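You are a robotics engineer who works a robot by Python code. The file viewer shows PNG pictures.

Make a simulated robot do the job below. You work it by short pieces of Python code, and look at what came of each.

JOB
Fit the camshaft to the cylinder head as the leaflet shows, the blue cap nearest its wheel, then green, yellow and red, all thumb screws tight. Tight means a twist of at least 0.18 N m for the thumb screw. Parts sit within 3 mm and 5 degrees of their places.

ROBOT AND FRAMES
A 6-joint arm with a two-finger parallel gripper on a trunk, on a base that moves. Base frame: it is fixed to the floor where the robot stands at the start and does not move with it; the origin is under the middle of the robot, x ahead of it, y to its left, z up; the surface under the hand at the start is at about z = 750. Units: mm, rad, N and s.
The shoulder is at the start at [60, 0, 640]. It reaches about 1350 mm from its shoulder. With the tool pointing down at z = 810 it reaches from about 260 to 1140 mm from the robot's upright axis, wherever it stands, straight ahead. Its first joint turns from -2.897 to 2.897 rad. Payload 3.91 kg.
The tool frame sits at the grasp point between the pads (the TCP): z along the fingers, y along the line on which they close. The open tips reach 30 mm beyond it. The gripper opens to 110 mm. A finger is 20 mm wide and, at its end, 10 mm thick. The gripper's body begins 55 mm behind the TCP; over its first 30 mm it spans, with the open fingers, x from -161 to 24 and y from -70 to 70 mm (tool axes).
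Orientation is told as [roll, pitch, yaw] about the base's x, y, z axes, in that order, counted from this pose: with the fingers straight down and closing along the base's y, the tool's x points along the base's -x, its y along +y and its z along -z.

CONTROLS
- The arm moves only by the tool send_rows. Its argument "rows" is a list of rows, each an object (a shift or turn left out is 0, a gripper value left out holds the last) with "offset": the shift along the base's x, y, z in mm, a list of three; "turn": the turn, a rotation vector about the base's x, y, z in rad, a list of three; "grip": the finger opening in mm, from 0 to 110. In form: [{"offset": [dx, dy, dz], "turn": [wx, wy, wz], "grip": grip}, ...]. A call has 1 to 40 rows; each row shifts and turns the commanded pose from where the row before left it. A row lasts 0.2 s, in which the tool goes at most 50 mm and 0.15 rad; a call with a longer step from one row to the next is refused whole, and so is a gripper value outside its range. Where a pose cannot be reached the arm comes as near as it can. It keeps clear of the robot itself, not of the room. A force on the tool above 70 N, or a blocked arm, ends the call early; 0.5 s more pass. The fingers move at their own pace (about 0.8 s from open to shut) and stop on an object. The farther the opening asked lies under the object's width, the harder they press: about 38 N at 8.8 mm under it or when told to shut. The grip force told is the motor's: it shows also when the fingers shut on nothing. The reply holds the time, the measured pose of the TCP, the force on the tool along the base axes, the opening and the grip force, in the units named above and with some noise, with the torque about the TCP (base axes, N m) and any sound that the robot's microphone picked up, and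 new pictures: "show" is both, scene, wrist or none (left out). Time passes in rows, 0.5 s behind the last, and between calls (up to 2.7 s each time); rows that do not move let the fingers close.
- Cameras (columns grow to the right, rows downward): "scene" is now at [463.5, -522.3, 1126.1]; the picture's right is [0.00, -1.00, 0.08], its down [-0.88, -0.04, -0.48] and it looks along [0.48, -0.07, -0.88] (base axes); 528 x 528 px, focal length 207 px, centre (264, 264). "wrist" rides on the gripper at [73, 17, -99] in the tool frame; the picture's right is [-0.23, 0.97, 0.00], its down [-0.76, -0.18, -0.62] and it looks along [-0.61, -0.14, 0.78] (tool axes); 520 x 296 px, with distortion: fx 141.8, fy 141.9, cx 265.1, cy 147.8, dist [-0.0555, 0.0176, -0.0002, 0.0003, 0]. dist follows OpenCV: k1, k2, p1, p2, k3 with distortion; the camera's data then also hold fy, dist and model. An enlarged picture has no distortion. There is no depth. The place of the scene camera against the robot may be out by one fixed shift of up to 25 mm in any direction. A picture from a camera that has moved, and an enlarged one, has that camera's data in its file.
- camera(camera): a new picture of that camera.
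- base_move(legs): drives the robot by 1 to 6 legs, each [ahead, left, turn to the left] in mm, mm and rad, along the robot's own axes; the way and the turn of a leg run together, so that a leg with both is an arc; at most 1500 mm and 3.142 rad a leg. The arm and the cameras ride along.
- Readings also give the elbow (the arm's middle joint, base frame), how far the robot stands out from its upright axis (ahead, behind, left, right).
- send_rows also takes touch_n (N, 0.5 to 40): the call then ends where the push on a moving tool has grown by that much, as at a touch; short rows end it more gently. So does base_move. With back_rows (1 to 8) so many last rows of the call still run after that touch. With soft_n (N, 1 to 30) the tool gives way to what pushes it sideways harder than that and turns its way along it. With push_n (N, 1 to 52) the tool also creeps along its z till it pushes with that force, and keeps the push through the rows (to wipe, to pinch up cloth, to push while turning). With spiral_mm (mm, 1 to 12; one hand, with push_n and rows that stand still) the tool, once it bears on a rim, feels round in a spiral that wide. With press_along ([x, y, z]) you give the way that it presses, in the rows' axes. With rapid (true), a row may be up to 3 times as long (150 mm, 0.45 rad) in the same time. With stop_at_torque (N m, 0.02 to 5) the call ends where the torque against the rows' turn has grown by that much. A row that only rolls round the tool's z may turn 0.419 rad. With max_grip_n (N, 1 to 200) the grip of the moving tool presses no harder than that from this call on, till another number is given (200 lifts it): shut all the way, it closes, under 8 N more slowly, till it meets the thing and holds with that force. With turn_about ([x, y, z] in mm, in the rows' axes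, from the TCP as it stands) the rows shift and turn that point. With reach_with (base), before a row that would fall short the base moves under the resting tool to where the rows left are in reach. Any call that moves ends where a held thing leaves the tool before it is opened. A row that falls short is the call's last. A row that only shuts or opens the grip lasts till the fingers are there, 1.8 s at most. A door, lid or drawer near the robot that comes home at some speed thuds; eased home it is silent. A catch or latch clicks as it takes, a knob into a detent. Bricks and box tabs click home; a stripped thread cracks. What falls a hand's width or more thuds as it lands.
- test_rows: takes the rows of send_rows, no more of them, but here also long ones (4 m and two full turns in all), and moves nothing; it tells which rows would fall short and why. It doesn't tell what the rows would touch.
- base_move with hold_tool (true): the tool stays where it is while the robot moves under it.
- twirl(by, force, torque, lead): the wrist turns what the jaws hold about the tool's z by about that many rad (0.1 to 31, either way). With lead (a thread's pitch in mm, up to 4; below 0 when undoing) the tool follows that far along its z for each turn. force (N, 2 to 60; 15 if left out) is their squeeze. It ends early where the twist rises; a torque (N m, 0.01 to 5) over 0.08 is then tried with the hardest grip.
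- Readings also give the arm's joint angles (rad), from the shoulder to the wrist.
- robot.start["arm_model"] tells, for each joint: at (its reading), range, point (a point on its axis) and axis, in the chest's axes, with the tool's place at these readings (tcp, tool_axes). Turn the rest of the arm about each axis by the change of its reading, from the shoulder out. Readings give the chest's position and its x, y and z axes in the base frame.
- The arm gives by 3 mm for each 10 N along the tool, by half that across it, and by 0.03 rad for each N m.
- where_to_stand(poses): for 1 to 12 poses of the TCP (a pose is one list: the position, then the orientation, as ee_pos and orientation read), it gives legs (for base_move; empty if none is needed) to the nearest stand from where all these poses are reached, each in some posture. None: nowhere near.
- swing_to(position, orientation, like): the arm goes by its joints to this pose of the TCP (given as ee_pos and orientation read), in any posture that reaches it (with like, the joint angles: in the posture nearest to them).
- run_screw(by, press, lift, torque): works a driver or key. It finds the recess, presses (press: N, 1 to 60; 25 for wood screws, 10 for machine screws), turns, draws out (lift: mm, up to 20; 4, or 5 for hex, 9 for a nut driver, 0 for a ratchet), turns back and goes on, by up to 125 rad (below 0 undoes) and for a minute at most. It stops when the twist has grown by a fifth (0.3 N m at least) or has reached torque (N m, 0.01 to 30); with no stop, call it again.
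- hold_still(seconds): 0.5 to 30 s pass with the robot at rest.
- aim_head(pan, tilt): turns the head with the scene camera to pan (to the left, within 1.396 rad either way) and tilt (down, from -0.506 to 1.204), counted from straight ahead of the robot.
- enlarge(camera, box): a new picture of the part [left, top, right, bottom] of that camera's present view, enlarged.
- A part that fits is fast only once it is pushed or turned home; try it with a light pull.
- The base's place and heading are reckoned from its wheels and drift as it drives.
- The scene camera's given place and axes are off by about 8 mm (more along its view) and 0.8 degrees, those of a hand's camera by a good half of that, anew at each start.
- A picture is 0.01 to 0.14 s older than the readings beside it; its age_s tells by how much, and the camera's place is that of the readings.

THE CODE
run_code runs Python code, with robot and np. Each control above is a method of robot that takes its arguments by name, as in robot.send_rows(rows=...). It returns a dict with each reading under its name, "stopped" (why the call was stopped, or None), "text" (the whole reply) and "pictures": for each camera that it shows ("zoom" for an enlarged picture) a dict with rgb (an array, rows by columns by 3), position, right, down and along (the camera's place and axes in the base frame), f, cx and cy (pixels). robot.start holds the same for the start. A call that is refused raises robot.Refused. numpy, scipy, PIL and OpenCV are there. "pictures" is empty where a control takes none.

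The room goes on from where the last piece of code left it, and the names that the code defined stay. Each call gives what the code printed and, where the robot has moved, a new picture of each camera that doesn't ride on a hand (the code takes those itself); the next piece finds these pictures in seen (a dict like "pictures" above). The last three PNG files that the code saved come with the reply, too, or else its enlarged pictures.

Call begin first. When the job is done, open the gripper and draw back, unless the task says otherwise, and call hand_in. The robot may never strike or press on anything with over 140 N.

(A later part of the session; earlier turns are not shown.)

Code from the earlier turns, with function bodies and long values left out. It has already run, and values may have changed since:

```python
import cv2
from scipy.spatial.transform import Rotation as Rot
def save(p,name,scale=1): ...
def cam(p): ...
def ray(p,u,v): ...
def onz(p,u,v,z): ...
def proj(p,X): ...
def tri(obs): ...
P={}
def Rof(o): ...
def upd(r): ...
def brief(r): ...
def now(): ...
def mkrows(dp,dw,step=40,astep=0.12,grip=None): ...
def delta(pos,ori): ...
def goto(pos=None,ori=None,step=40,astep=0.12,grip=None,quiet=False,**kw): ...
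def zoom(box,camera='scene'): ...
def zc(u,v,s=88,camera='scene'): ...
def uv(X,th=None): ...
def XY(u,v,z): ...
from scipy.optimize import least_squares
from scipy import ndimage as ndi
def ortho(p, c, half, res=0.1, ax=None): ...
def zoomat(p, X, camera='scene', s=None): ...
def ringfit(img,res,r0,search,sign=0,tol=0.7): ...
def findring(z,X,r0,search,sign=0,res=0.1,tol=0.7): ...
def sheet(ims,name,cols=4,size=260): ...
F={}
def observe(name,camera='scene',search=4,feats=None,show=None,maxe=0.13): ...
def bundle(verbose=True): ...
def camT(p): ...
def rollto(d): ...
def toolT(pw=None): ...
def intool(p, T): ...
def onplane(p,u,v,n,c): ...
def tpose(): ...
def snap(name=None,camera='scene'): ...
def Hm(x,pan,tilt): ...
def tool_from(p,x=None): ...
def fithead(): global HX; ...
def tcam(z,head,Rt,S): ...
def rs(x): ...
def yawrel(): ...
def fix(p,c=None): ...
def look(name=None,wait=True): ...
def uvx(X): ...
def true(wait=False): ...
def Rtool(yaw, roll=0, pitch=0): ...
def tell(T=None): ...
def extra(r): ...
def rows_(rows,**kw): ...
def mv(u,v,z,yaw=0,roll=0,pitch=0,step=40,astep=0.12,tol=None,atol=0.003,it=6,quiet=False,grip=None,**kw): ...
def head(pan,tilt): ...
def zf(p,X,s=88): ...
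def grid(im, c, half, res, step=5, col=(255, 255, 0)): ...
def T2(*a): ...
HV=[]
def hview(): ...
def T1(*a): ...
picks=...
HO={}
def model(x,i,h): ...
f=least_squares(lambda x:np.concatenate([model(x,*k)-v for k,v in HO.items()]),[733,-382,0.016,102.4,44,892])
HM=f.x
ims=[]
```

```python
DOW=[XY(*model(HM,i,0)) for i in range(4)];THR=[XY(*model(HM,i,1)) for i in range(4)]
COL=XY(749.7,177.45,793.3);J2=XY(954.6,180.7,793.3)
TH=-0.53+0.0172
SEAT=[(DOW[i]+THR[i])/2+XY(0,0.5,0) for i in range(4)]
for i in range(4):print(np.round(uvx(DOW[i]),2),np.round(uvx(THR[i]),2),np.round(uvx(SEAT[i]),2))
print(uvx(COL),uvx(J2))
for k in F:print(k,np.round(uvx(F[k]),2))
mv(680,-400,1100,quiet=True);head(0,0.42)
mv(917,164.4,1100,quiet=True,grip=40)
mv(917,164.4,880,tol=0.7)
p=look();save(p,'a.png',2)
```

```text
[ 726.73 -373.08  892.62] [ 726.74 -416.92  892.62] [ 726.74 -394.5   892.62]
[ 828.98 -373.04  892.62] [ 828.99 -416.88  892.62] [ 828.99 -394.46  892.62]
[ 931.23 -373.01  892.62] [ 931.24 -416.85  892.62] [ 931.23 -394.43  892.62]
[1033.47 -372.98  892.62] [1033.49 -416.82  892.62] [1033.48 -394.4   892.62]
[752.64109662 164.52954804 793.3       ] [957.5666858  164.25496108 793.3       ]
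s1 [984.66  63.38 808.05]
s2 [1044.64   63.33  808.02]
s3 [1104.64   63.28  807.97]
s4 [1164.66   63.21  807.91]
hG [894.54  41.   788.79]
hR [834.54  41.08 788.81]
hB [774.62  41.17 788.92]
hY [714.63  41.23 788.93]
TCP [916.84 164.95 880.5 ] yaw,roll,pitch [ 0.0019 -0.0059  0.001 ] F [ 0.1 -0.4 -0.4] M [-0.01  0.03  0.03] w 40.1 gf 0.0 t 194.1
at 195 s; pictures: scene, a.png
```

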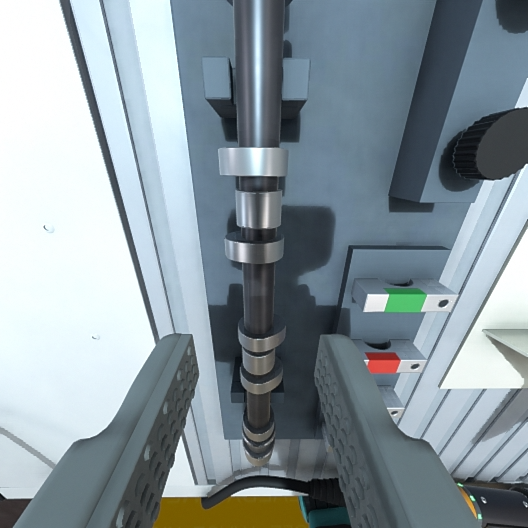

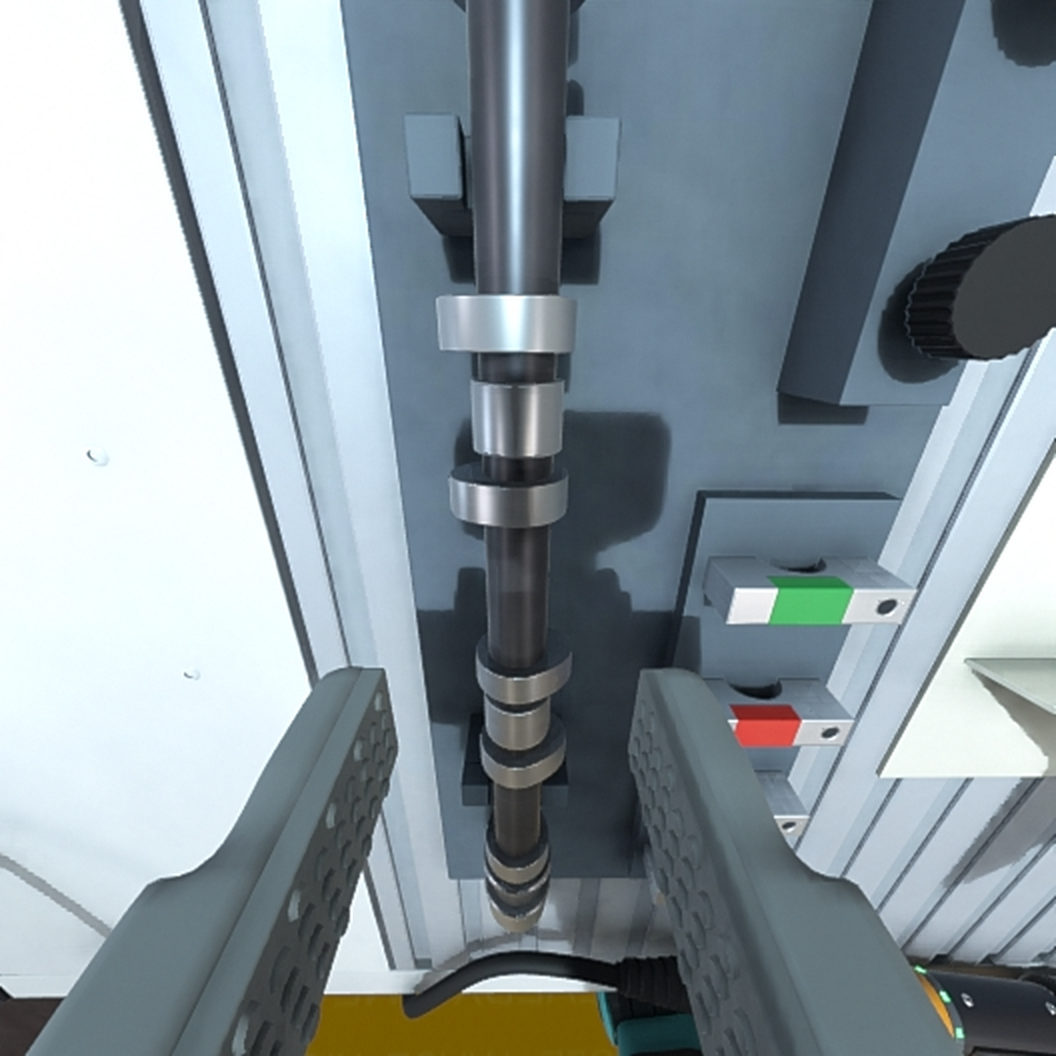

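```python
head(0,-0.3)
mv(917,164.4,840,quiet=True,touch_n=6)
mv(918,164.4,813.5,tol=0.5,touch_n=6)
p=look();save(p,'a.png',1.5);pw=robot.camera(camera='wrist')['pictures']['wrist'];
z=zoom([170,40,360,190],'wrist');save(z,'b.png',2)
print(now()['text'])
```

```text
TCP [917.75 164.64 813.06] yaw,roll,pitch [ 0.0016 -0.0016 -0.003 ] F [-0.5  0.1 -0.5] M [ 0.   -0.01  0.  ] w 40.1 gf 0.0 t 203.9 
clock: 204.9
ee_pos: [880.5, -308.0, 813.3]
orientation: [-0.001, -0.002, -0.512]
wrist_force: [0.4, -0.6, 0.5]
mean force: [-0.05, -0.11, 0.07]
moment: [0.02, -0.02, 0.0]
grip_width: 40.1
grasp_force: 0.1
joint angles: [-0.258, 0.321, 0.0, 1.641, -0.003, 1.175, 0.237]
elbow: [372.4, -162.8, 1187.5]
robot x, y, heading: [97.8, -70.0, -0.534]
stands out: [944.0, 305.0, 305.0, 305.0]
chest position: [152.5, -100.1, 639.5]
chest axes: [[0.8611, -0.5084, -0.0044], [0.5084, 0.8611, -0.0009], [0.0042, -0.0014, 1.0]]
head pan, tilt: [0.0, -0.3]
at 205 s; pictures: scene, a.png, b.png
```

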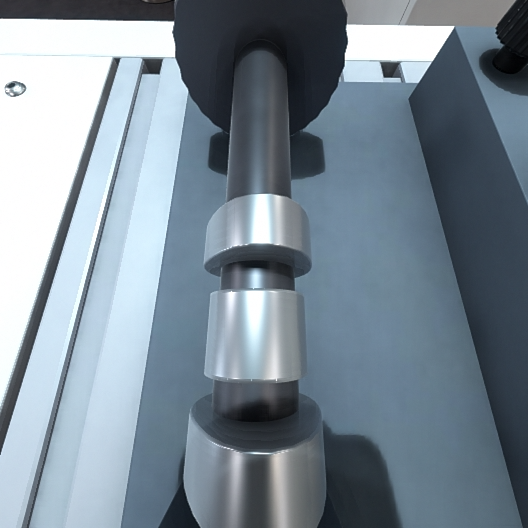

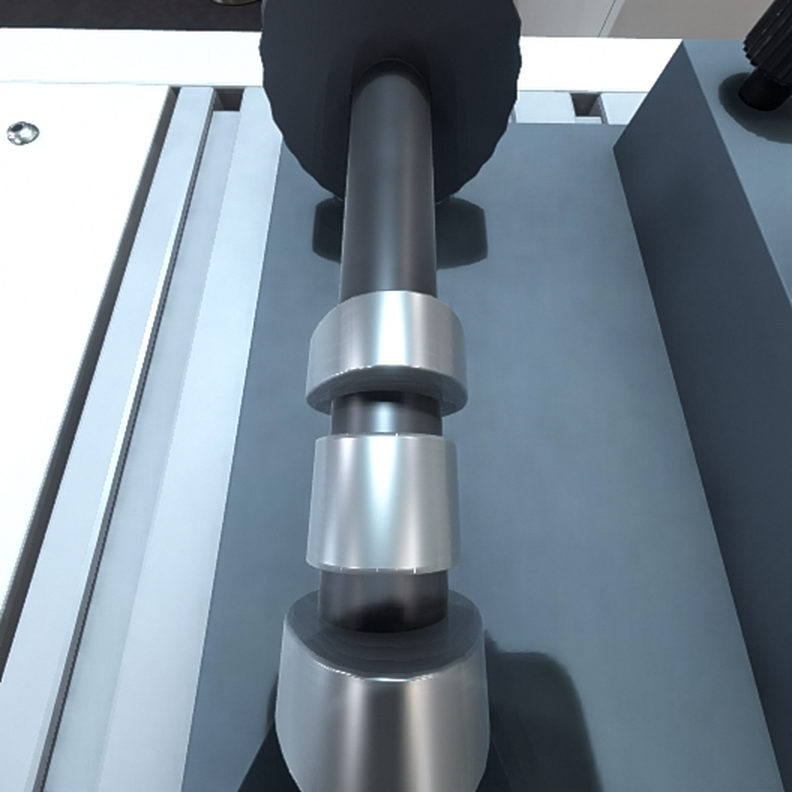

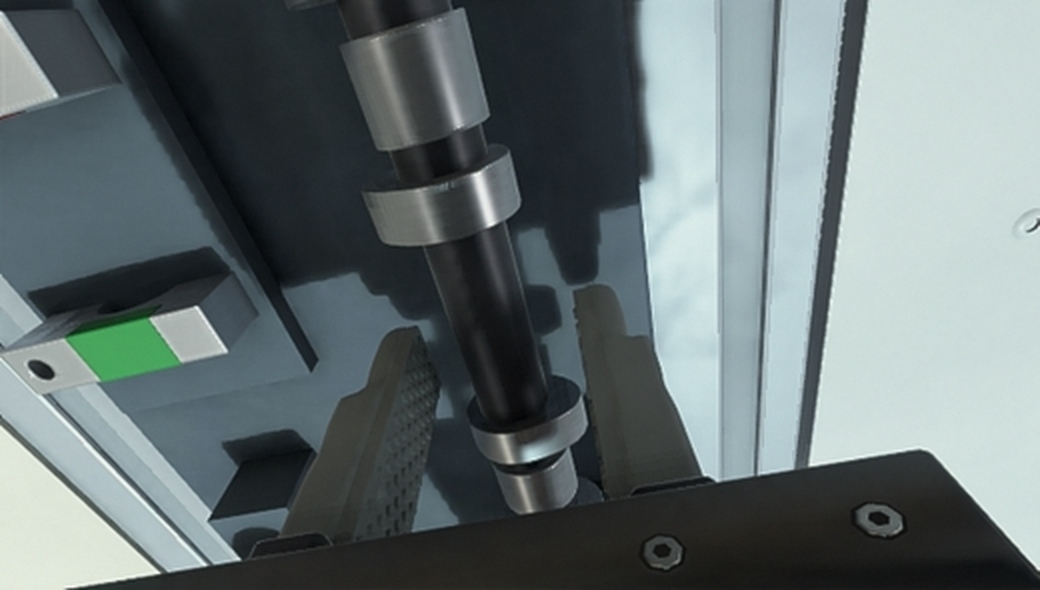

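```python
def mf(s=1.0):
    r=upd(robot.hold_still(seconds=s));extra(r)
    import re
    m=re.search(r'mean force: \[(.*?)\]',r['text']);return uvx([float(a) for a in m.group(1).split(',')])
P['pre']=look();
rows_([{'grip':24}]);rows_([{'grip':0},{},{}]);print(mf());tell();P['g0']=look();TG0=tool_from(P['g0'])
for i in range(4):
    rows_([{'offset':[0,0,1]}]*2);print(np.round(mf(),2));tell()
P['g1']=look()
save(np.hstack([P['pre']['rgb'],P['g0']['rgb'],P['g1']['rgb']]),'a.png')
```

```text
[0.55480392 2.01084376 0.1       ]
TCP [917.56 164.58 812.9 ] yaw,roll,pitch [-0.0003 -0.0023 -0.0014] F [ 0.2  2.4 -0.3] M [0.07 0.27 0.03] w 18.4 gf 37.7 t 207.9 
[ 0.33  1.35 -6.88]
TCP [917.45 164.56 812.92] yaw,roll,pitch [ 0.0001 -0.0024 -0.0026] F [ 0.5  0.6 -7.6] M [ 0.03 -0.07 -0.03] w 18.4 gf 38.0 t 210.0 
[ -2.13   1.11 -10.48]
TCP [917.97 164.58 813.85] yaw,roll,pitch [ 0.0002 -0.0026  0.0058] F [ -1.8   1.2 -11.1] M [ 0.07  0.24 -0.05] w 18.4 gf 37.6 t 211.6 
[  1.04   2.24 -10.87]
TCP [918.08 164.19 815.6 ] yaw,roll,pitch [ 0.0025 -0.0004  0.002 ] F [  0.9   2.8 -10.8] M [0.06 0.16 0.2 ] w 18.4 gf 37.7 t 213.3 
[  1.76   2.06 -13.82]
TCP [918.1  164.18 816.72] yaw,roll,pitch [ 0.001  -0.0013  0.0015] F [  2.4   2.1 -14.8] M [0.04 0.11 0.14] w 18.4 gf 38.8 t 214.8
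at 215 s; pictures: scene, a.png
```

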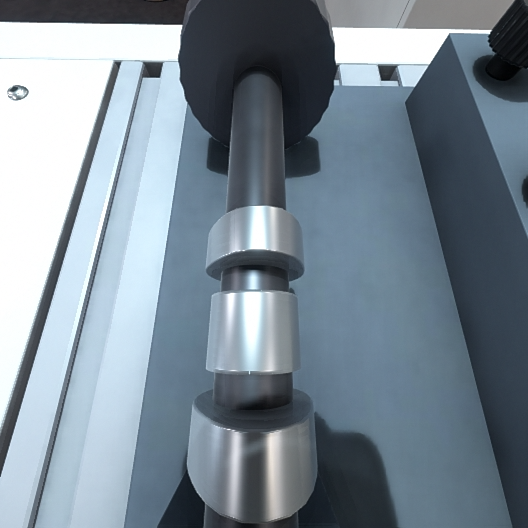

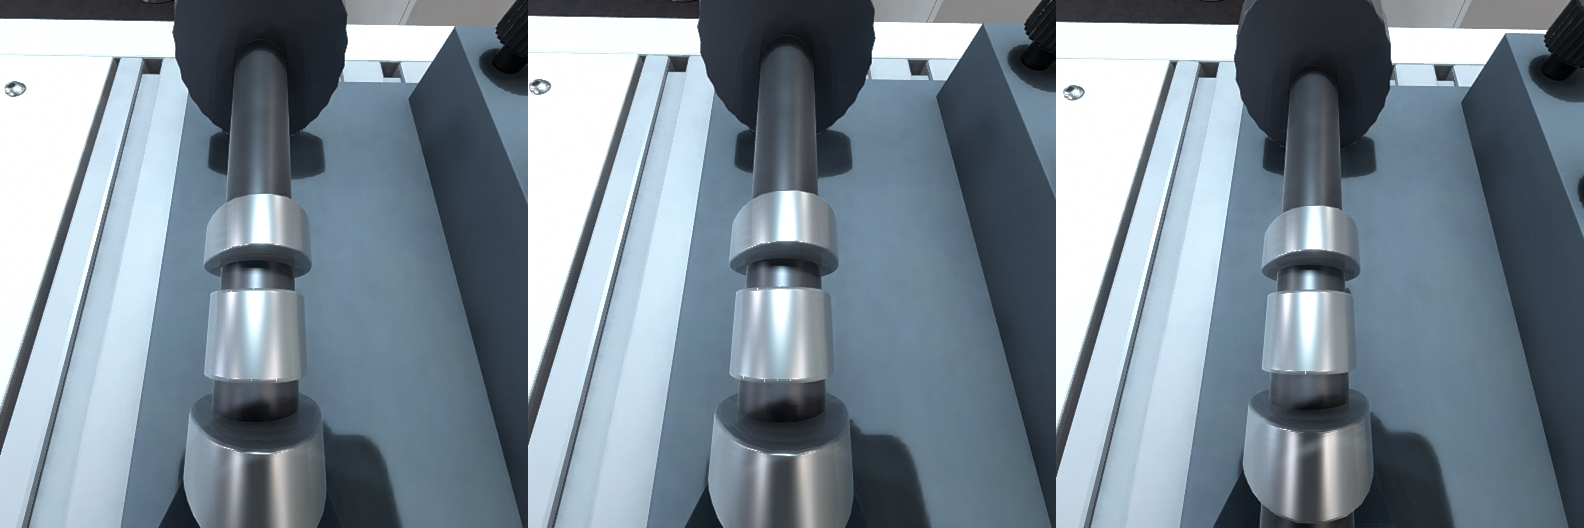

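```python
for i in range(4):
    rows_([{'offset':[0,0,-1]}]*2);F_=mf();print(np.round(F_,2));tell()
    if F_[2]>-2: break
rows_([{'grip':24}]);rows_([{'grip':40}]);print(mf());tell()
P['g2']=look()
save(np.hstack([P['pre']['rgb'],P['g2']['rgb']]),'a.png')
mv(918,164.4,900,quiet=True);mv(850,164.4,940)
p=look();z=zf(p,XY(957,164.4,793),s=140);c=XY(957,164.4,793.3)
save(grid(ortho(z,c,(25,45),0.1),c,(25,45),0.1),'b.png');save(p,'c.png')
```

```text
[ 0.85  1.66 -9.81]
TCP [917.95 164.28 816.44] yaw,roll,pitch [ 0.0002 -0.0012 -0.0025] F [-0.   1.8 -9.5] M [0.07 0.   0.07] w 18.4 gf 37.9 t 216.8 
[-0.71  1.1  -6.44]
TCP [917.72 164.36 815.4 ] yaw,roll,pitch [-0.0002 -0.0013 -0.0096] F [-1.1  1.2 -6.1] M [ 0.09 -0.24  0.13] w 18.4 gf 37.8 t 218.5 
[-1.31  1.76 -5.23]
TCP [917.63 164.57 814.23] yaw,roll,pitch [-0.0019 -0.0007 -0.0094] F [-2.3  2.6 -5.5] M [ 0.06 -0.22  0.07] w 18.4 gf 37.9 t 220.1 
[-0.91  1.49 -1.67]
TCP [917.57 164.54 813.34] yaw,roll,pitch [-0.0017 -0.0009 -0.0059] F [-0.7  0.9 -0.3] M [ 0.04 -0.03  0.05] w 18.4 gf 37.6 t 221.5 
[ 0.13832123  0.10083272 -0.22      ]
TCP [918.24 163.64 812.99] yaw,roll,pitch [-0.0017 -0.0027 -0.0035] F [-0.1  1.1  0.1] M [-0.01  0.03  0.02] w 39.7 gf 0.0 t 223.9 
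TCP [852.26 163.44 939.28] yaw,roll,pitch [-0.0024 -0.0043 -0.0015] F [ 0.1  1.1 -0.1] M [-0.02  0.01 -0.02] w 39.7 gf 0.0 t 226.5
at 227 s; pictures: scene, a.png, b.png, c.png
```

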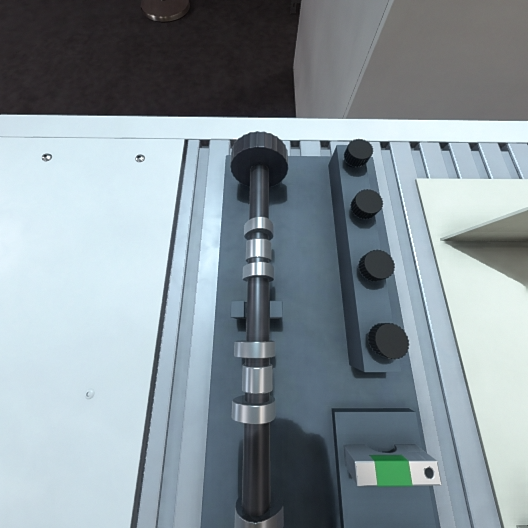

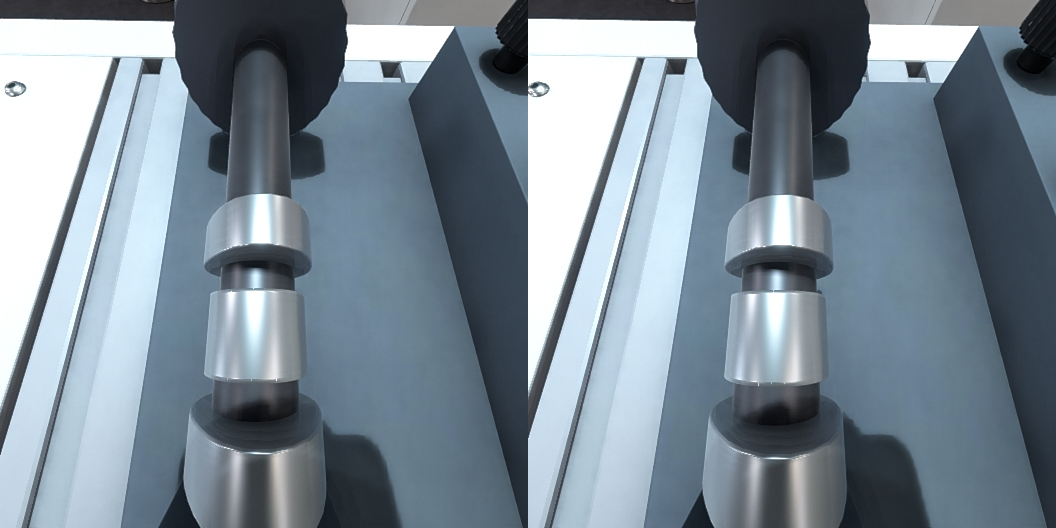

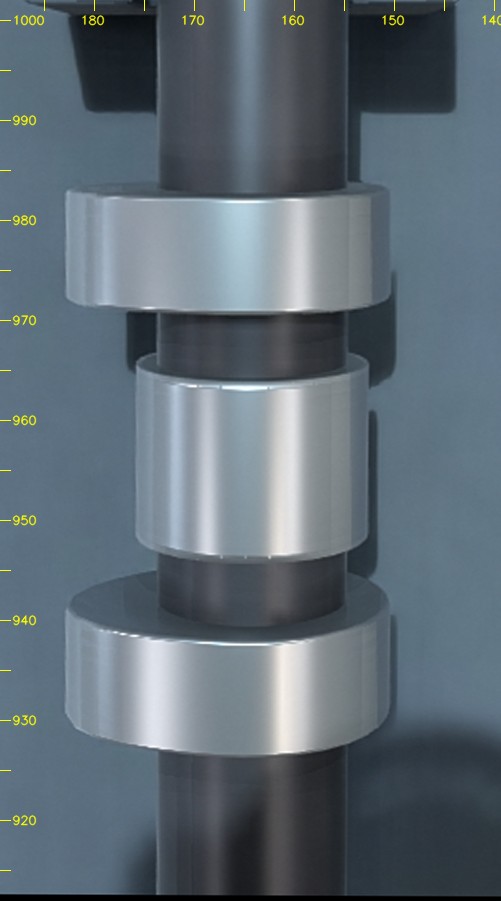

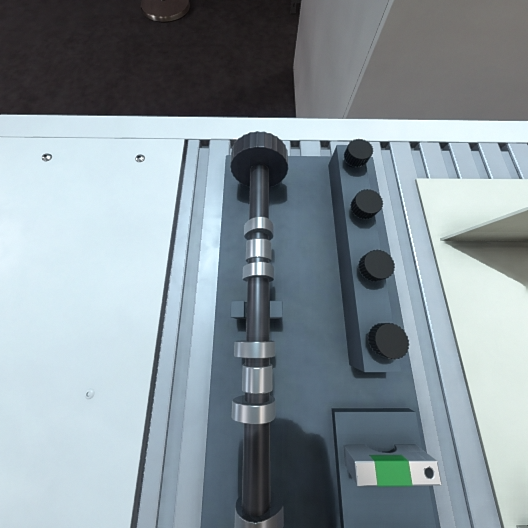

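```python
mv(960,164.3,880,quiet=True,grip=44)
mv(960,164.3,845,tol=0.6,quiet=True,touch_n=6)
mv(960.3,164.3,817.0,tol=0.5,touch_n=6)
rows_([{'grip':28}]);rows_([{'grip':0},{},{}]);print(mf());tell();P['g0']=look();TG0=tool_from(P['g0'])
for i in range(5):
    rows_([{'offset':[0,0,1]}]*2);print(np.round(mf(),2));tell()
P['g1']=look();print(mf(5));tell();P['g2']=look()
save(np.hstack([P['g0']['rgb'],P['g1']['rgb'],P['g2']['rgb']]),'a.png')
z=zoom([170,40,360,190],'wrist');save(z,'b.png',2)
```

```text
TCP [960.26 163.74 817.14] yaw,roll,pitch [0.0068 0.0037 0.0024] F [ 0.7  0.3 -0.2] M [ 0.01  0.03 -0.05] w 43.8 gf 0.0 t 238.2 
[ 0.21081545 -0.00753974  0.12      ]
TCP [959.71 164.15 816.78] yaw,roll,pitch [ 0.0035  0.0018 -0.005 ] F [-1.  -0.5  0.5] M [ 0.02 -0.03 -0.1 ] w 22.8 gf 37.7 t 240.7 
[-3.46  0.59 -4.82]
TCP [959.86 164.18 816.79] yaw,roll,pitch [ 0.0025  0.0021 -0.0028] F [-4.   1.3 -4.3] M [ 0.01 -0.11 -0.12] w 22.8 gf 38.6 t 242.8 
[ -2.18   1.   -10.75]
TCP [960.63 164.11 816.84] yaw,roll,pitch [ 0.0021  0.0024 -0.0032] F [ -1.9   1.6 -12.9] M [ 0.07  0.16 -0.21] w 22.8 gf 38.2 t 244.4 
[ -0.27   1.2  -16.77]
TCP [960.67 164.03 817.76] yaw,roll,pitch [ 0.002   0.0025 -0.0023] F [ -0.3   0.2 -16.7] M [ 0.08 -0.01 -0.14] w 22.8 gf 37.9 t 246.0 
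[  0.15  -0.06 -17.55]
TCP [960.57 163.84 819.81] yaw,roll,pitch [ 0.0069  0.0016 -0.0006] F [ -0.5  -0.7 -17.5] M [-0.01  0.11  0.01] w 22.8 gf 37.7 t 247.7 
[ -0.18   0.17 -17.51]
TCP [960.37 163.6  821.98] yaw,roll,pitch [ 0.0069  0.0016 -0.0015] F [ -0.4  -0.7 -17.2] M [-0.02  0.08 -0.02] w 22.8 gf 38.2 t 249.4 
[ -0.0277515   -0.07300585 -17.32      ]
TCP [960.38 163.6  821.92] yaw,roll,pitch [ 0.0069  0.0016 -0.0019] F [ -0.6   1.2 -17.2] M [0.01 0.09 0.02] w 22.8 gf 37.9 t 254.9
at 255 s; pictures: scene, a.png, b.png
```

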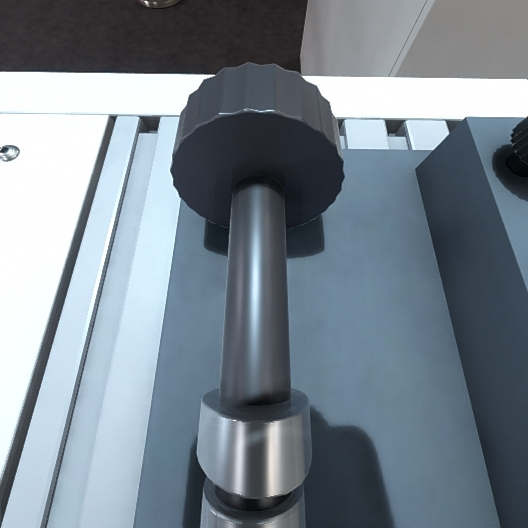

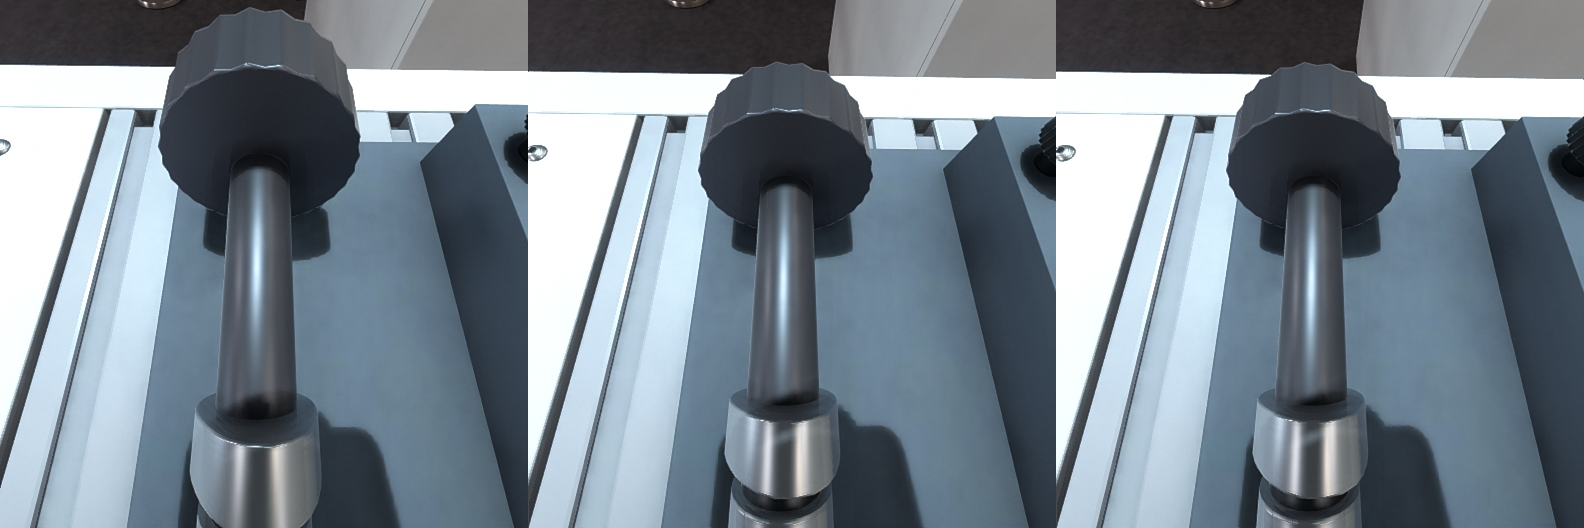

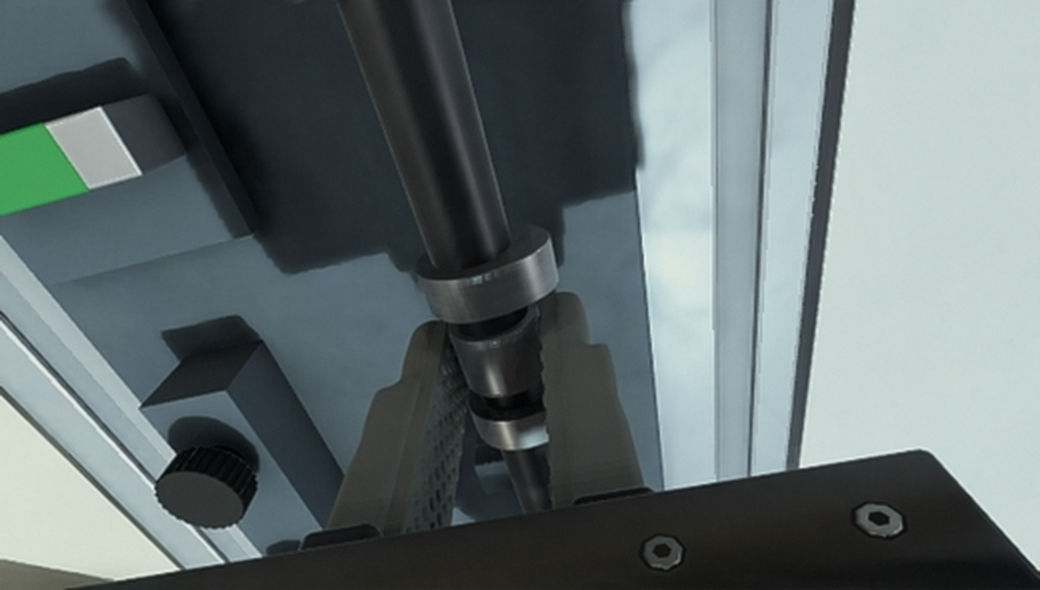

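```python
def wheelview(p,u=1151.8,v=164.2,z=793):
    c=XY(u,v,z);im=ortho(fix(p),c,(40,42),0.2,ax=(XY(0,-1,0),np.array([0,0,-1.])))
    im=np.clip(im.astype(float)*2,0,255).astype(np.uint8)
    for zz in range(int(z//10*10-40),int(z+42),10):
        y=int(round((z-zz+42)/0.2));cv2.line(im,(0,y),(15,y),(255,255,0));cv2.putText(im,str(zz),(16,y+4),0,0.4,(255,255,0))
    return im
save(np.hstack([wheelview(P[k]) for k in('g0','g1','g2')]),'a.png')
Ms=[uvx(now()['moment']) for i in range(10)];print(np.mean(Ms,0))
```

```text
[0.0006802  0.06809212 0.001     ]
at 260 s; pictures: scene, a.png
```

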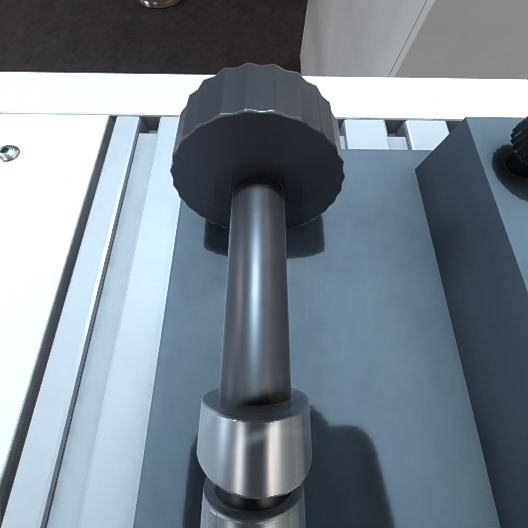

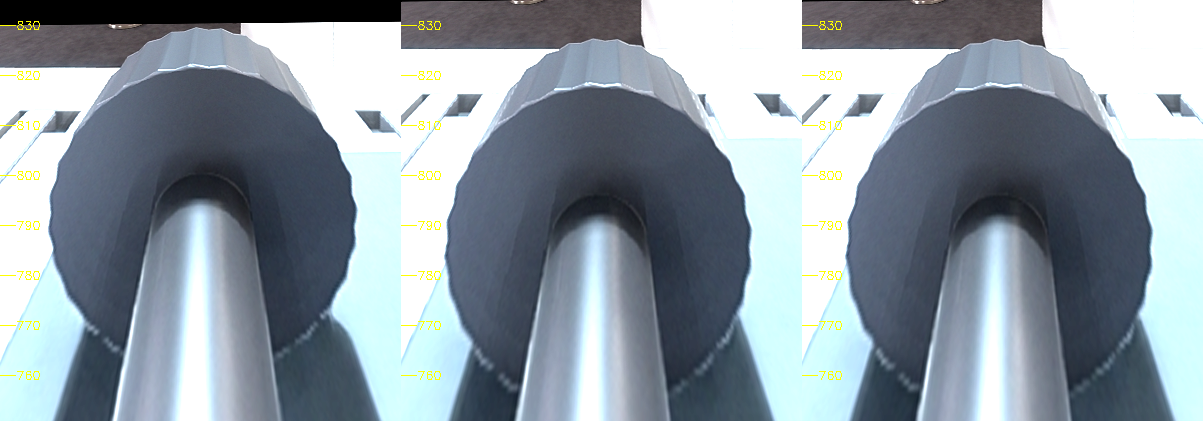

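```python
for i in range(8):
    rows_([{'offset':[0,0,-0.75]}]*2);F_=mf(0.6);print(np.round(F_,2),end=' ');tell()
    if F_[2]>-2: break
rows_([{'grip':30}]);print(mf());tell()
P['g3']=look()
save(np.hstack([wheelview(P[k]) for k in('g0','g3')]),'a.png')
```

```text
[ -0.11   1.27 -15.9 ] TCP [960.31 163.64 820.27] yaw,roll,pitch [ 0.0076  0.0022 -0.0084] F [  0.1   1.2 -16. ] M [ 0.04 -0.11  0.03] w 22.8 gf 37.9 t 261.8 
[  0.58   0.97 -15.74] TCP [959.57 163.57 819.54] yaw,roll,pitch [ 0.0085  0.0026 -0.0073] F [  0.7   1.9 -15.6] M [ 0.04 -0.19  0.06] w 22.8 gf 38.0 t 263.2 
[ -0.84   0.98 -12.31] TCP [959.47 163.64 819.35] yaw,roll,pitch [ 0.0083  0.0027 -0.0093] F [ -0.3   1.4 -11.6] M [ 0.06 -0.17  0.09] w 22.8 gf 37.9 t 264.2 
[-0.49  0.24 -9.38] TCP [959.31 164.14 817.52] yaw,roll,pitch [ 0.002   0.0024 -0.0067] F [-0.3  0.9 -8.5] M [ 0.06 -0.19 -0.14] w 22.8 gf 38.3 t 265.6 
[-3.49  0.53 -5.87] TCP [959.49 164.12 817.58] yaw,roll,pitch [ 0.0023  0.003  -0.0043] F [-4.3  1.  -4.8] M [ 0.05  0.15 -0.09] w 22.8 gf 37.9 t 266.8 
[-4.91  0.42 -1.1 ] TCP [959.59 164.12 817.56] yaw,roll,pitch [ 0.0022  0.0038 -0.0024] F [-5.2  0.3 -1.1] M [0.05 0.16 0.07] w 22.8 gf 37.9 t 268.0 
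[-0.10244299  0.08003395  0.12      ]
TCP [959.41 163.85 818.07] yaw,roll,pitch [ 0.0017  0.0031 -0.0016] F [ 0.6 -0.3 -0.1] M [-0.   -0.01  0.  ] w 29.6 gf 0.0 t 270.4
at 271 s; pictures: scene, a.png
```

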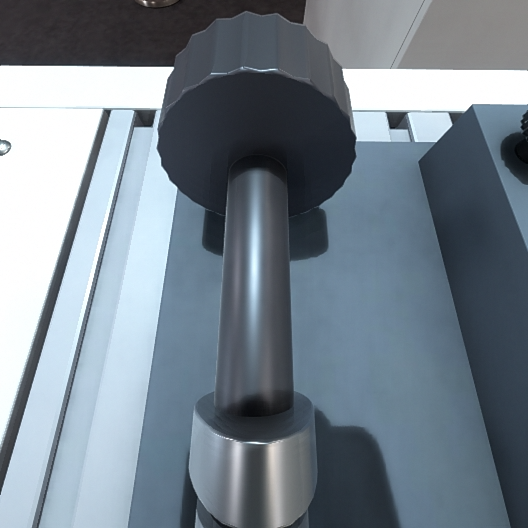

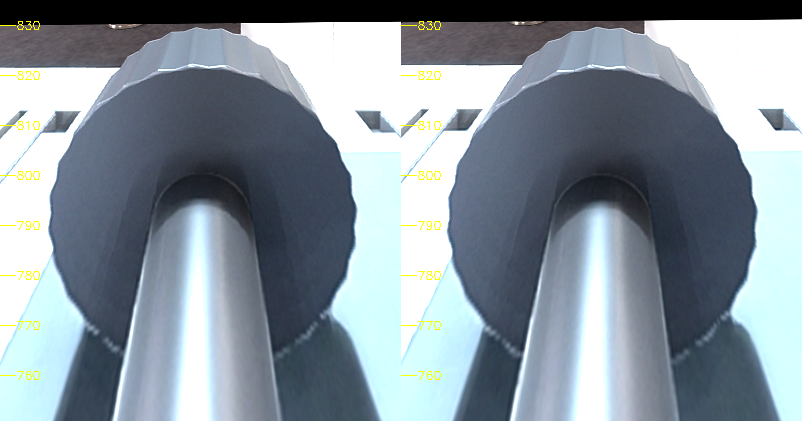

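```python
mv(959.5,164.2,814.5,pitch=-0.03,tol=0.6,touch_n=6)
rows_([{'grip':24.5}]);print(mf());tell()
for i in range(10):
    rows_([{'offset':XY(0.5,0,0).tolist()}]);F_=mf(0.6);print(np.round(F_,2),end=' ');tell()
    if F_[0]<-2.5: break
P['g4']=look()
z=zoom([220,80,320,160],'wrist');save(z,'b.png',2)
```

```text
TCP [959.55 164.24 814.55] yaw,roll,pitch [ 0.0015 -0.0004 -0.032 ] F [0.3 0.4 0.3] M [-0.02  0.04 -0.01] w 29.6 gf 0.1 t 274.2 
[ 0.10354163 -0.10236763  0.09      ]
TCP [959.45 163.96 814.91] yaw,roll,pitch [ 0.0015 -0.0014 -0.0309] F [0.7 0.  0.1] M [ 0.03  0.03 -0.03] w 24.9 gf 0.0 t 275.8 
[-0.22  0.51 -0.02] TCP [960.27 163.73 814.41] yaw,roll,pitch [ 0.0014 -0.0014 -0.0309] F [ 1.1 -0.4 -0.9] M [ 0.02 -0.01  0.  ] w 24.9 gf 0.1 t 277.1 
[ 0.16 -0.07  0.  ] TCP [960.27 163.72 814.41] yaw,roll,pitch [ 0.0015 -0.0014 -0.0309] F [ 0.1 -0.3  0. ] M [ 0.03  0.03 -0.03] w 24.9 gf 0.0 t 277.9 
[-0.06 -0.07  0.09] TCP [961.13 164.44 814.81] yaw,roll,pitch [ 0.0015 -0.0014 -0.0309] F [ 0.3 -0.2  0.5] M [-0.02  0.01 -0.01] w 24.9 gf 0.0 t 279.0 
[ 0.21 -0.48 -0.26] TCP [961.13 164.44 814.81] yaw,roll,pitch [ 0.0015 -0.0015 -0.0309] F [ 0.4  0.1 -0.4] M [ 0.01  0.   -0.02] w 24.9 gf 0.1 t 279.8 
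[-1.5  -0.15  0.45] TCP [961.7  165.09 814.5 ] yaw,roll,pitch [ 0.0009 -0.0016 -0.0296] F [-2.1  0.2  0.2] M [ 0.01  0.03 -0.04] w 24.9 gf 0.4 t 280.9 
[-2.09 -0.21  0.64] TCP [961.69 165.09 814.52] yaw,roll,pitch [ 0.0009 -0.0016 -0.0294] F [-1.5 -0.   1.3] M [ 0.02  0.01 -0.04] w 24.9 gf 0.3 t 281.7 
[-3.61  0.09  0.94] TCP [961.75 164.92 814.07] yaw,roll,pitch [ 0.0009 -0.0014 -0.0277] F [-5.   0.2  0. ] M [ 0.03  0.12 -0.03] w 24.9 gf 0.1 t 282.7
at 283 s; pictures: scene, b.png
```

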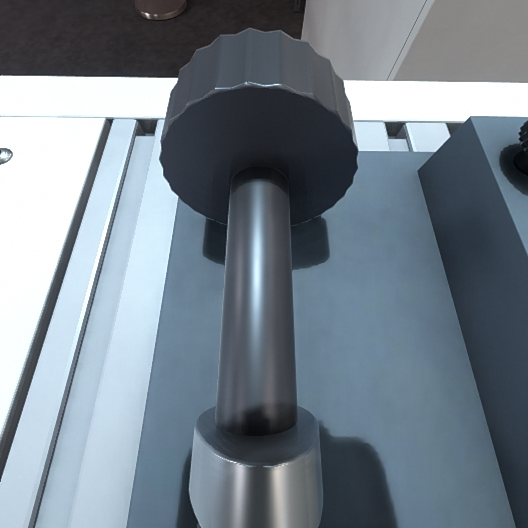

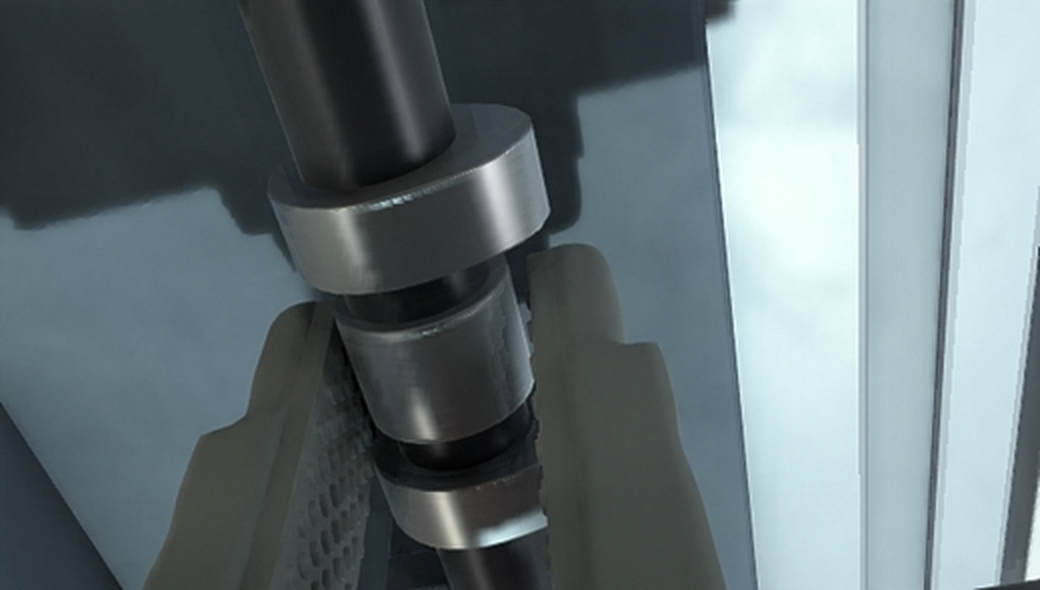

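```python
def wheelfit(p,x0=None):
    # wheel face centre in the tool frame, from the junction of the shaft and the rim outline
    T=tool_from(p);pt=intool(fix(p),T)
    g=cv2.GaussianBlur(np.log(p['rgb'].astype(np.float32).mean(2)+10),(0,0),0.8)
    gx=cv2.Sobel(g,cv2.CV_32F,1,0);gy=cv2.Sobel(g,cv2.CV_32F,0,1);m=np.minimum(np.hypot(gx,gy),1.0)
    a=np.radians(np.r_[np.arange(-30,211,3)]);b=np.radians(np.arange(30,151,6))
    best=None
    for th in np.arange(-0.12,0.06,0.001):
        for y in np.arange(-3,3.1,0.5):
            d=np.array([-np.cos(th),0,-np.sin(th)]);up=np.array([np.sin(th),0,-np.cos(th)]);c=GP+d*WD+[0,y,0]
            X=np.vstack([c+30*(np.cos(a)[:,None]*[0,1,0]+np.sin(a)[:,None]*up)])
            q=proj(pt,X)-0.5;s=ndi.map_coordinates(m,[q[:,1],q[:,0]],order=1).mean()
            if best is None or s>best[0]:best=(s,th,y,c)
    return round(best[1],4),best[2],uv(T[1]+T[0]@best[3]),round(float(best[0]),2)
rows_([{'grip':0},{},{}]);print(mf());tell();P['g0']=look();TG0=tool_from(P['g0'])
GP=TG0[0].T@(XY(962,164.2,792.8)-TG0[1]);WD=1151.8-962;print('GP',GP,wheelfit(P['g0']))
for i in range(6):
    rows_([{'offset':[0,0,1]}]*2);print(np.round(mf(),2),end=' ');tell();print('    ',wheelfit(look(wait=False)))
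print(mf(8));tell();P['g2']=look();print(wheelfit(P['g2']))
save(np.hstack([P['g0']['rgb'],P['g2']['rgb']]),'a.png')
```

```text
[-3.53648632  0.16632644  0.25      ]
TCP [961.75 164.4  814.46] yaw,roll,pitch [ 0.001  -0.0016 -0.0305] F [-5.1  0.1 -0.7] M [0.02 0.47 0.04] w 22.6 gf 37.9 t 285.2 
GP [ 0.50319272 -0.22311693 21.63694475] (np.float64(-0.038), np.float64(0.0), array([1151.8,  164.4,  791.4]), 0.8)
[ 0.58 -2.14 -1.53] TCP [961.94 164.46 814.43] yaw,roll,pitch [ 0.001  -0.0039 -0.0314] F [ 1.1 -2.4 -1.1] M [-0.08  0.28 -0.03] w 22.6 gf 37.7 t 287.4 
     (np.float64(-0.039), np.float64(0.0), array([1151.9,  164.3,  791.3]), 0.8)
[-0.25 -2.02 -7.04] TCP [961.57 165.04 814.48] yaw,roll,pitch [ 0.0018 -0.0035 -0.0324] F [-1.  -1.5 -6.5] M [-0.04  0.42  0.07] w 22.6 gf 37.8 t 288.9 
     (np.float64(-0.04), np.float64(0.0), array([1151.6,  165.1,  791.4]), 0.83)
[ -0.3    0.22 -13.85] TCP [962.76 164.85 814.52] yaw,roll,pitch [ 0.0016 -0.0021 -0.0329] F [ -0.    1.  -14.6] M [0.   0.06 0.03] w 22.6 gf 38.1 t 290.4 
     (np.float64(-0.041), np.float64(0.0), array([1152.8,  164.9,  791.3]), 0.81)
[  0.2    0.05 -17.51] TCP [962.68 165.4  817.67] yaw,roll,pitch [ 0.0014 -0.0023 -0.0325] F [ -0.6   0.2 -18.4] M [-0.03  0.06 -0.03] w 22.6 gf 37.8 t 292.1 
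     (np.float64(-0.041), np.float64(0.0), array([1152.7,  165.4,  794.4]), 0.8)
[ -0.12  -0.13 -17.44] TCP [962.6  165.14 818.61] yaw,roll,pitch [ 0.0013 -0.0023 -0.0323] F [  0.    0.6 -17.2] M [-0.03  0.09 -0.02] w 22.6 gf 37.9 t 293.6 
     (np.float64(-0.041), np.float64(0.0), array([1152.6,  165.1,  795.3]), 0.81)
[ -0.05  -0.13 -17.64] TCP [962.57 164.78 821.61] yaw,roll,pitch [ 0.0013 -0.0023 -0.0322] F [  0.8   0.2 -17.6] M [0.   0.08 0.03] w 22.6 gf 38.1 t 295.3 
     (np.float64(-0.041), np.float64(0.0), array([1152.6,  164.7,  798.3]), 0.8)
[-4.84748997e-02 -1.58172088e-02 -1.73900000e+01]
TCP [962.57 164.78 821.61] yaw,roll,pitch [ 0.0013 -0.0023 -0.0322] F [  0.2   0.8 -17.5] M [ 0.03  0.04 -0.04] w 22.6 gf 38.0 t 303.3 
(np.float64(-0.042), np.float64(0.0), array([1152.6,  164.7,  798.1]), 0.81)
at 304 s; pictures: scene, a.png
```

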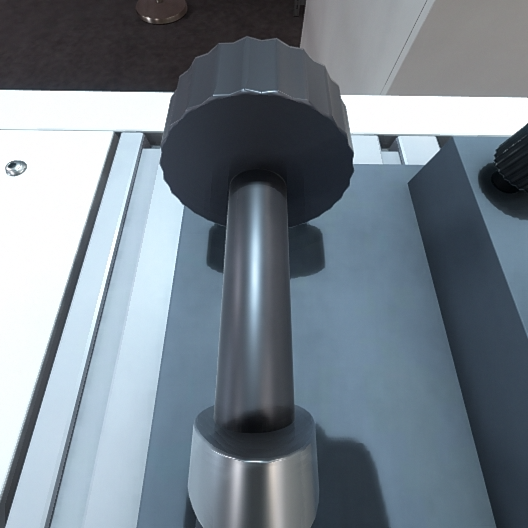

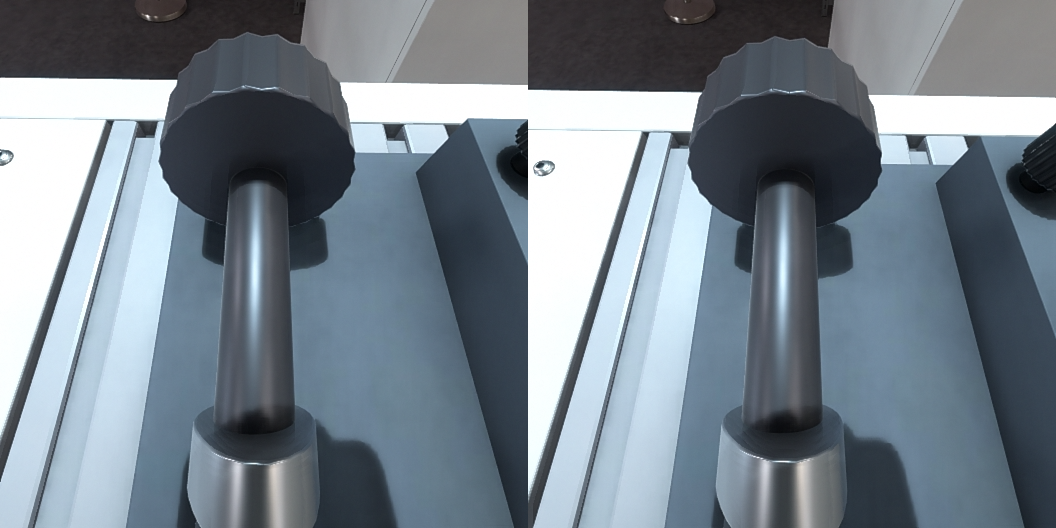

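```python
for i in range(2):
    rows_([{'offset':[0,0,14]},{},{},{'offset':[0,0,-14]},{},{}]);print(np.round(mf(),2),end=' ');tell();print('    ',wheelfit(look(wait=False)))
def plan(wps):
    R,t=true();rows=[]
    for (u,v,z,yw,ro,pi) in wps:
        Rg=Rtool(yw,ro,pi);tg=XY(u,v,z);rows+=mkrows(tg-t,Rot.from_matrix(Rg@R.T).as_rotvec(),step=60,astep=0.2);R,t=Rg,tg
    return rows
print(robot.test_rows(rows=plan([(962,164,900,0,0,-0.03),(940,164,1150,0,0,-0.23),(940,-394,1150,0,0,-0.23),(936,-394,1000,0,0,-0.03),(936,-394,915,0,0,-0.03)]))['text'])
```

```text
[ 1.000e-02 -8.000e-02 -1.755e+01] TCP [962.39 164.91 826.21] yaw,roll,pitch [ 0.0013 -0.0023 -0.0322] F [ -0.    0.2 -17.9] M [-0.02  0.07 -0.01] w 22.6 gf 37.6 t 306.0 
     (np.float64(-0.042), np.float64(0.0), array([1152.4,  164.9,  802.7]), 0.81)
[  0.05   0.04 -17.53] TCP [963.64 163.9  826.32] yaw,roll,pitch [ 0.0013 -0.0023 -0.0322] F [  0.7  -1.2 -18.3] M [0.01 0.06 0.  ] w 22.6 gf 38.1 t 308.4 
     (np.float64(-0.042), np.float64(0.0), array([1153.6,  163.9,  802.8]), 0.81)
every row is in reach
at 308 s; pictures: scene
```

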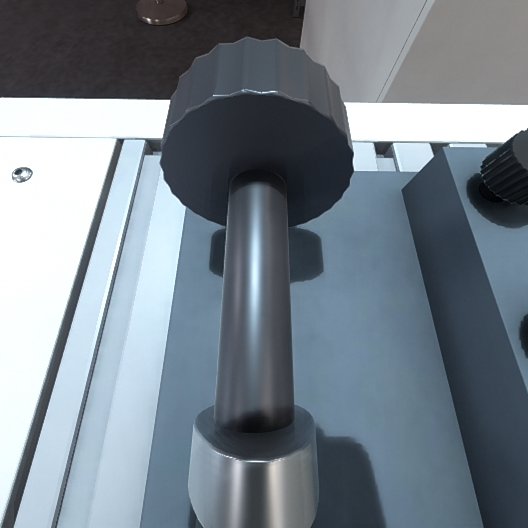

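```python
def smooth(u,v,z,yaw=0,roll=0,pitch=0,vmax=16,**kw):
    R,t=true();dp=XY(u,v,z)-t;dw=Rot.from_matrix(Rtool(yaw,roll,pitch)@R.T).as_rotvec()
    n=int(np.clip(np.ceil(max(np.linalg.norm(dp)/vmax,np.linalg.norm(dw)/0.03)*1.57),4,40))
    s=np.diff((1-np.cos(np.linspace(0,np.pi,n+1)))/2)
    r=rows_([{'offset':(dp*a).tolist(),'turn':(dw*a).tolist()} for a in s],**kw);return r
smooth(962,164.5,900,pitch=-0.032,vmax=10);tell();print(wheelfit(look()))
smooth(955,164.5,1000,pitch=-0.23);tell();print(wheelfit(look()))
smooth(940,164.5,1150,pitch=-0.23);tell();print(wheelfit(look()))
```

```text
TCP [961.65 164.36 899.34] yaw,roll,pitch [ 0.0015 -0.0021 -0.032 ] F [  0.1  -0.  -17.8] M [-0.01  0.08  0.  ] w 22.6 gf 37.8 t 311.2 
(np.float64(-0.042), np.float64(0.0), array([1151.7,  164.5,  875.8]), 0.8)
TCP [ 954.1   164.45 1001.16] yaw,roll,pitch [-0.0073 -0.0009 -0.2268] F [ -0.6   0.8 -17.8] M [-0.01  0.13  0.02] w 22.6 gf 38.2 t 315.0 
(np.float64(-0.042), np.float64(-0.5), array([1145.1,  162.4, 1014.8]), 0.67)
TCP [ 940.24  165.52 1149.7 ] yaw,roll,pitch [ 0.0016 -0.0005 -0.2331] F [  0.2   0.5 -18.5] M [0.01 0.14 0.02] w 22.6 gf 38.5 t 318.8 
(np.float64(-0.042), np.float64(-0.5), array([1131. ,  165. , 1164.3]), 0.67)
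at 319 s; pictures: scene
```

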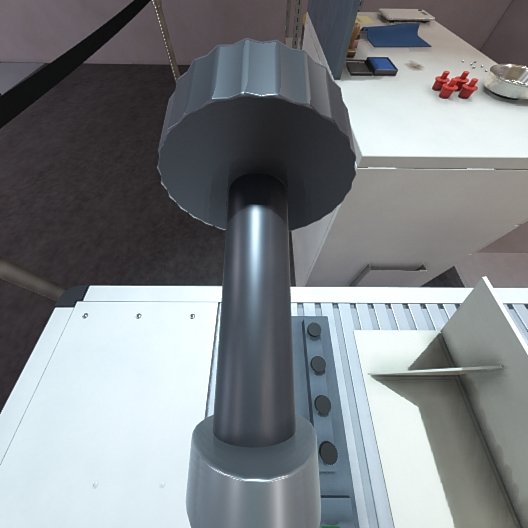

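```python
smooth(938,-394.4,1150,pitch=-0.23,vmax=22);tell();print(wheelfit(look()))
smooth(936,-394.4,1060,pitch=-0.15);smooth(936,-394.4,980,pitch=-0.035);tell();print(wheelfit(look()))
head(0,0.3);p=look();save(p,'a.png',2)
z=zoom([150,0,380,150],'wrist');save(z,'b.png',2)
```

```text
TCP [ 938.44 -394.98 1150.31] yaw,roll,pitch [ 0.0012  0.0017 -0.233 ] F [  0.4  -0.1 -18.4] M [-0.01  0.13  0.01] w 22.6 gf 37.9 t 328.3 
(np.float64(-0.042), np.float64(0.0), array([1129.4, -395. , 1164.9]), 0.76)
TCP [ 935.72 -394.2   980.54] yaw,roll,pitch [ 0.0016  0.0039 -0.0382] F [ -0.3   0.6 -18. ] M [-0.01  0.11  0.04] w 22.6 gf 37.7 t 332.8 
(np.float64(-0.044), np.float64(0.0), array([1125.8, -394.1,  958.1]), 0.79)
at 335 s; pictures: scene, a.png, b.png
```

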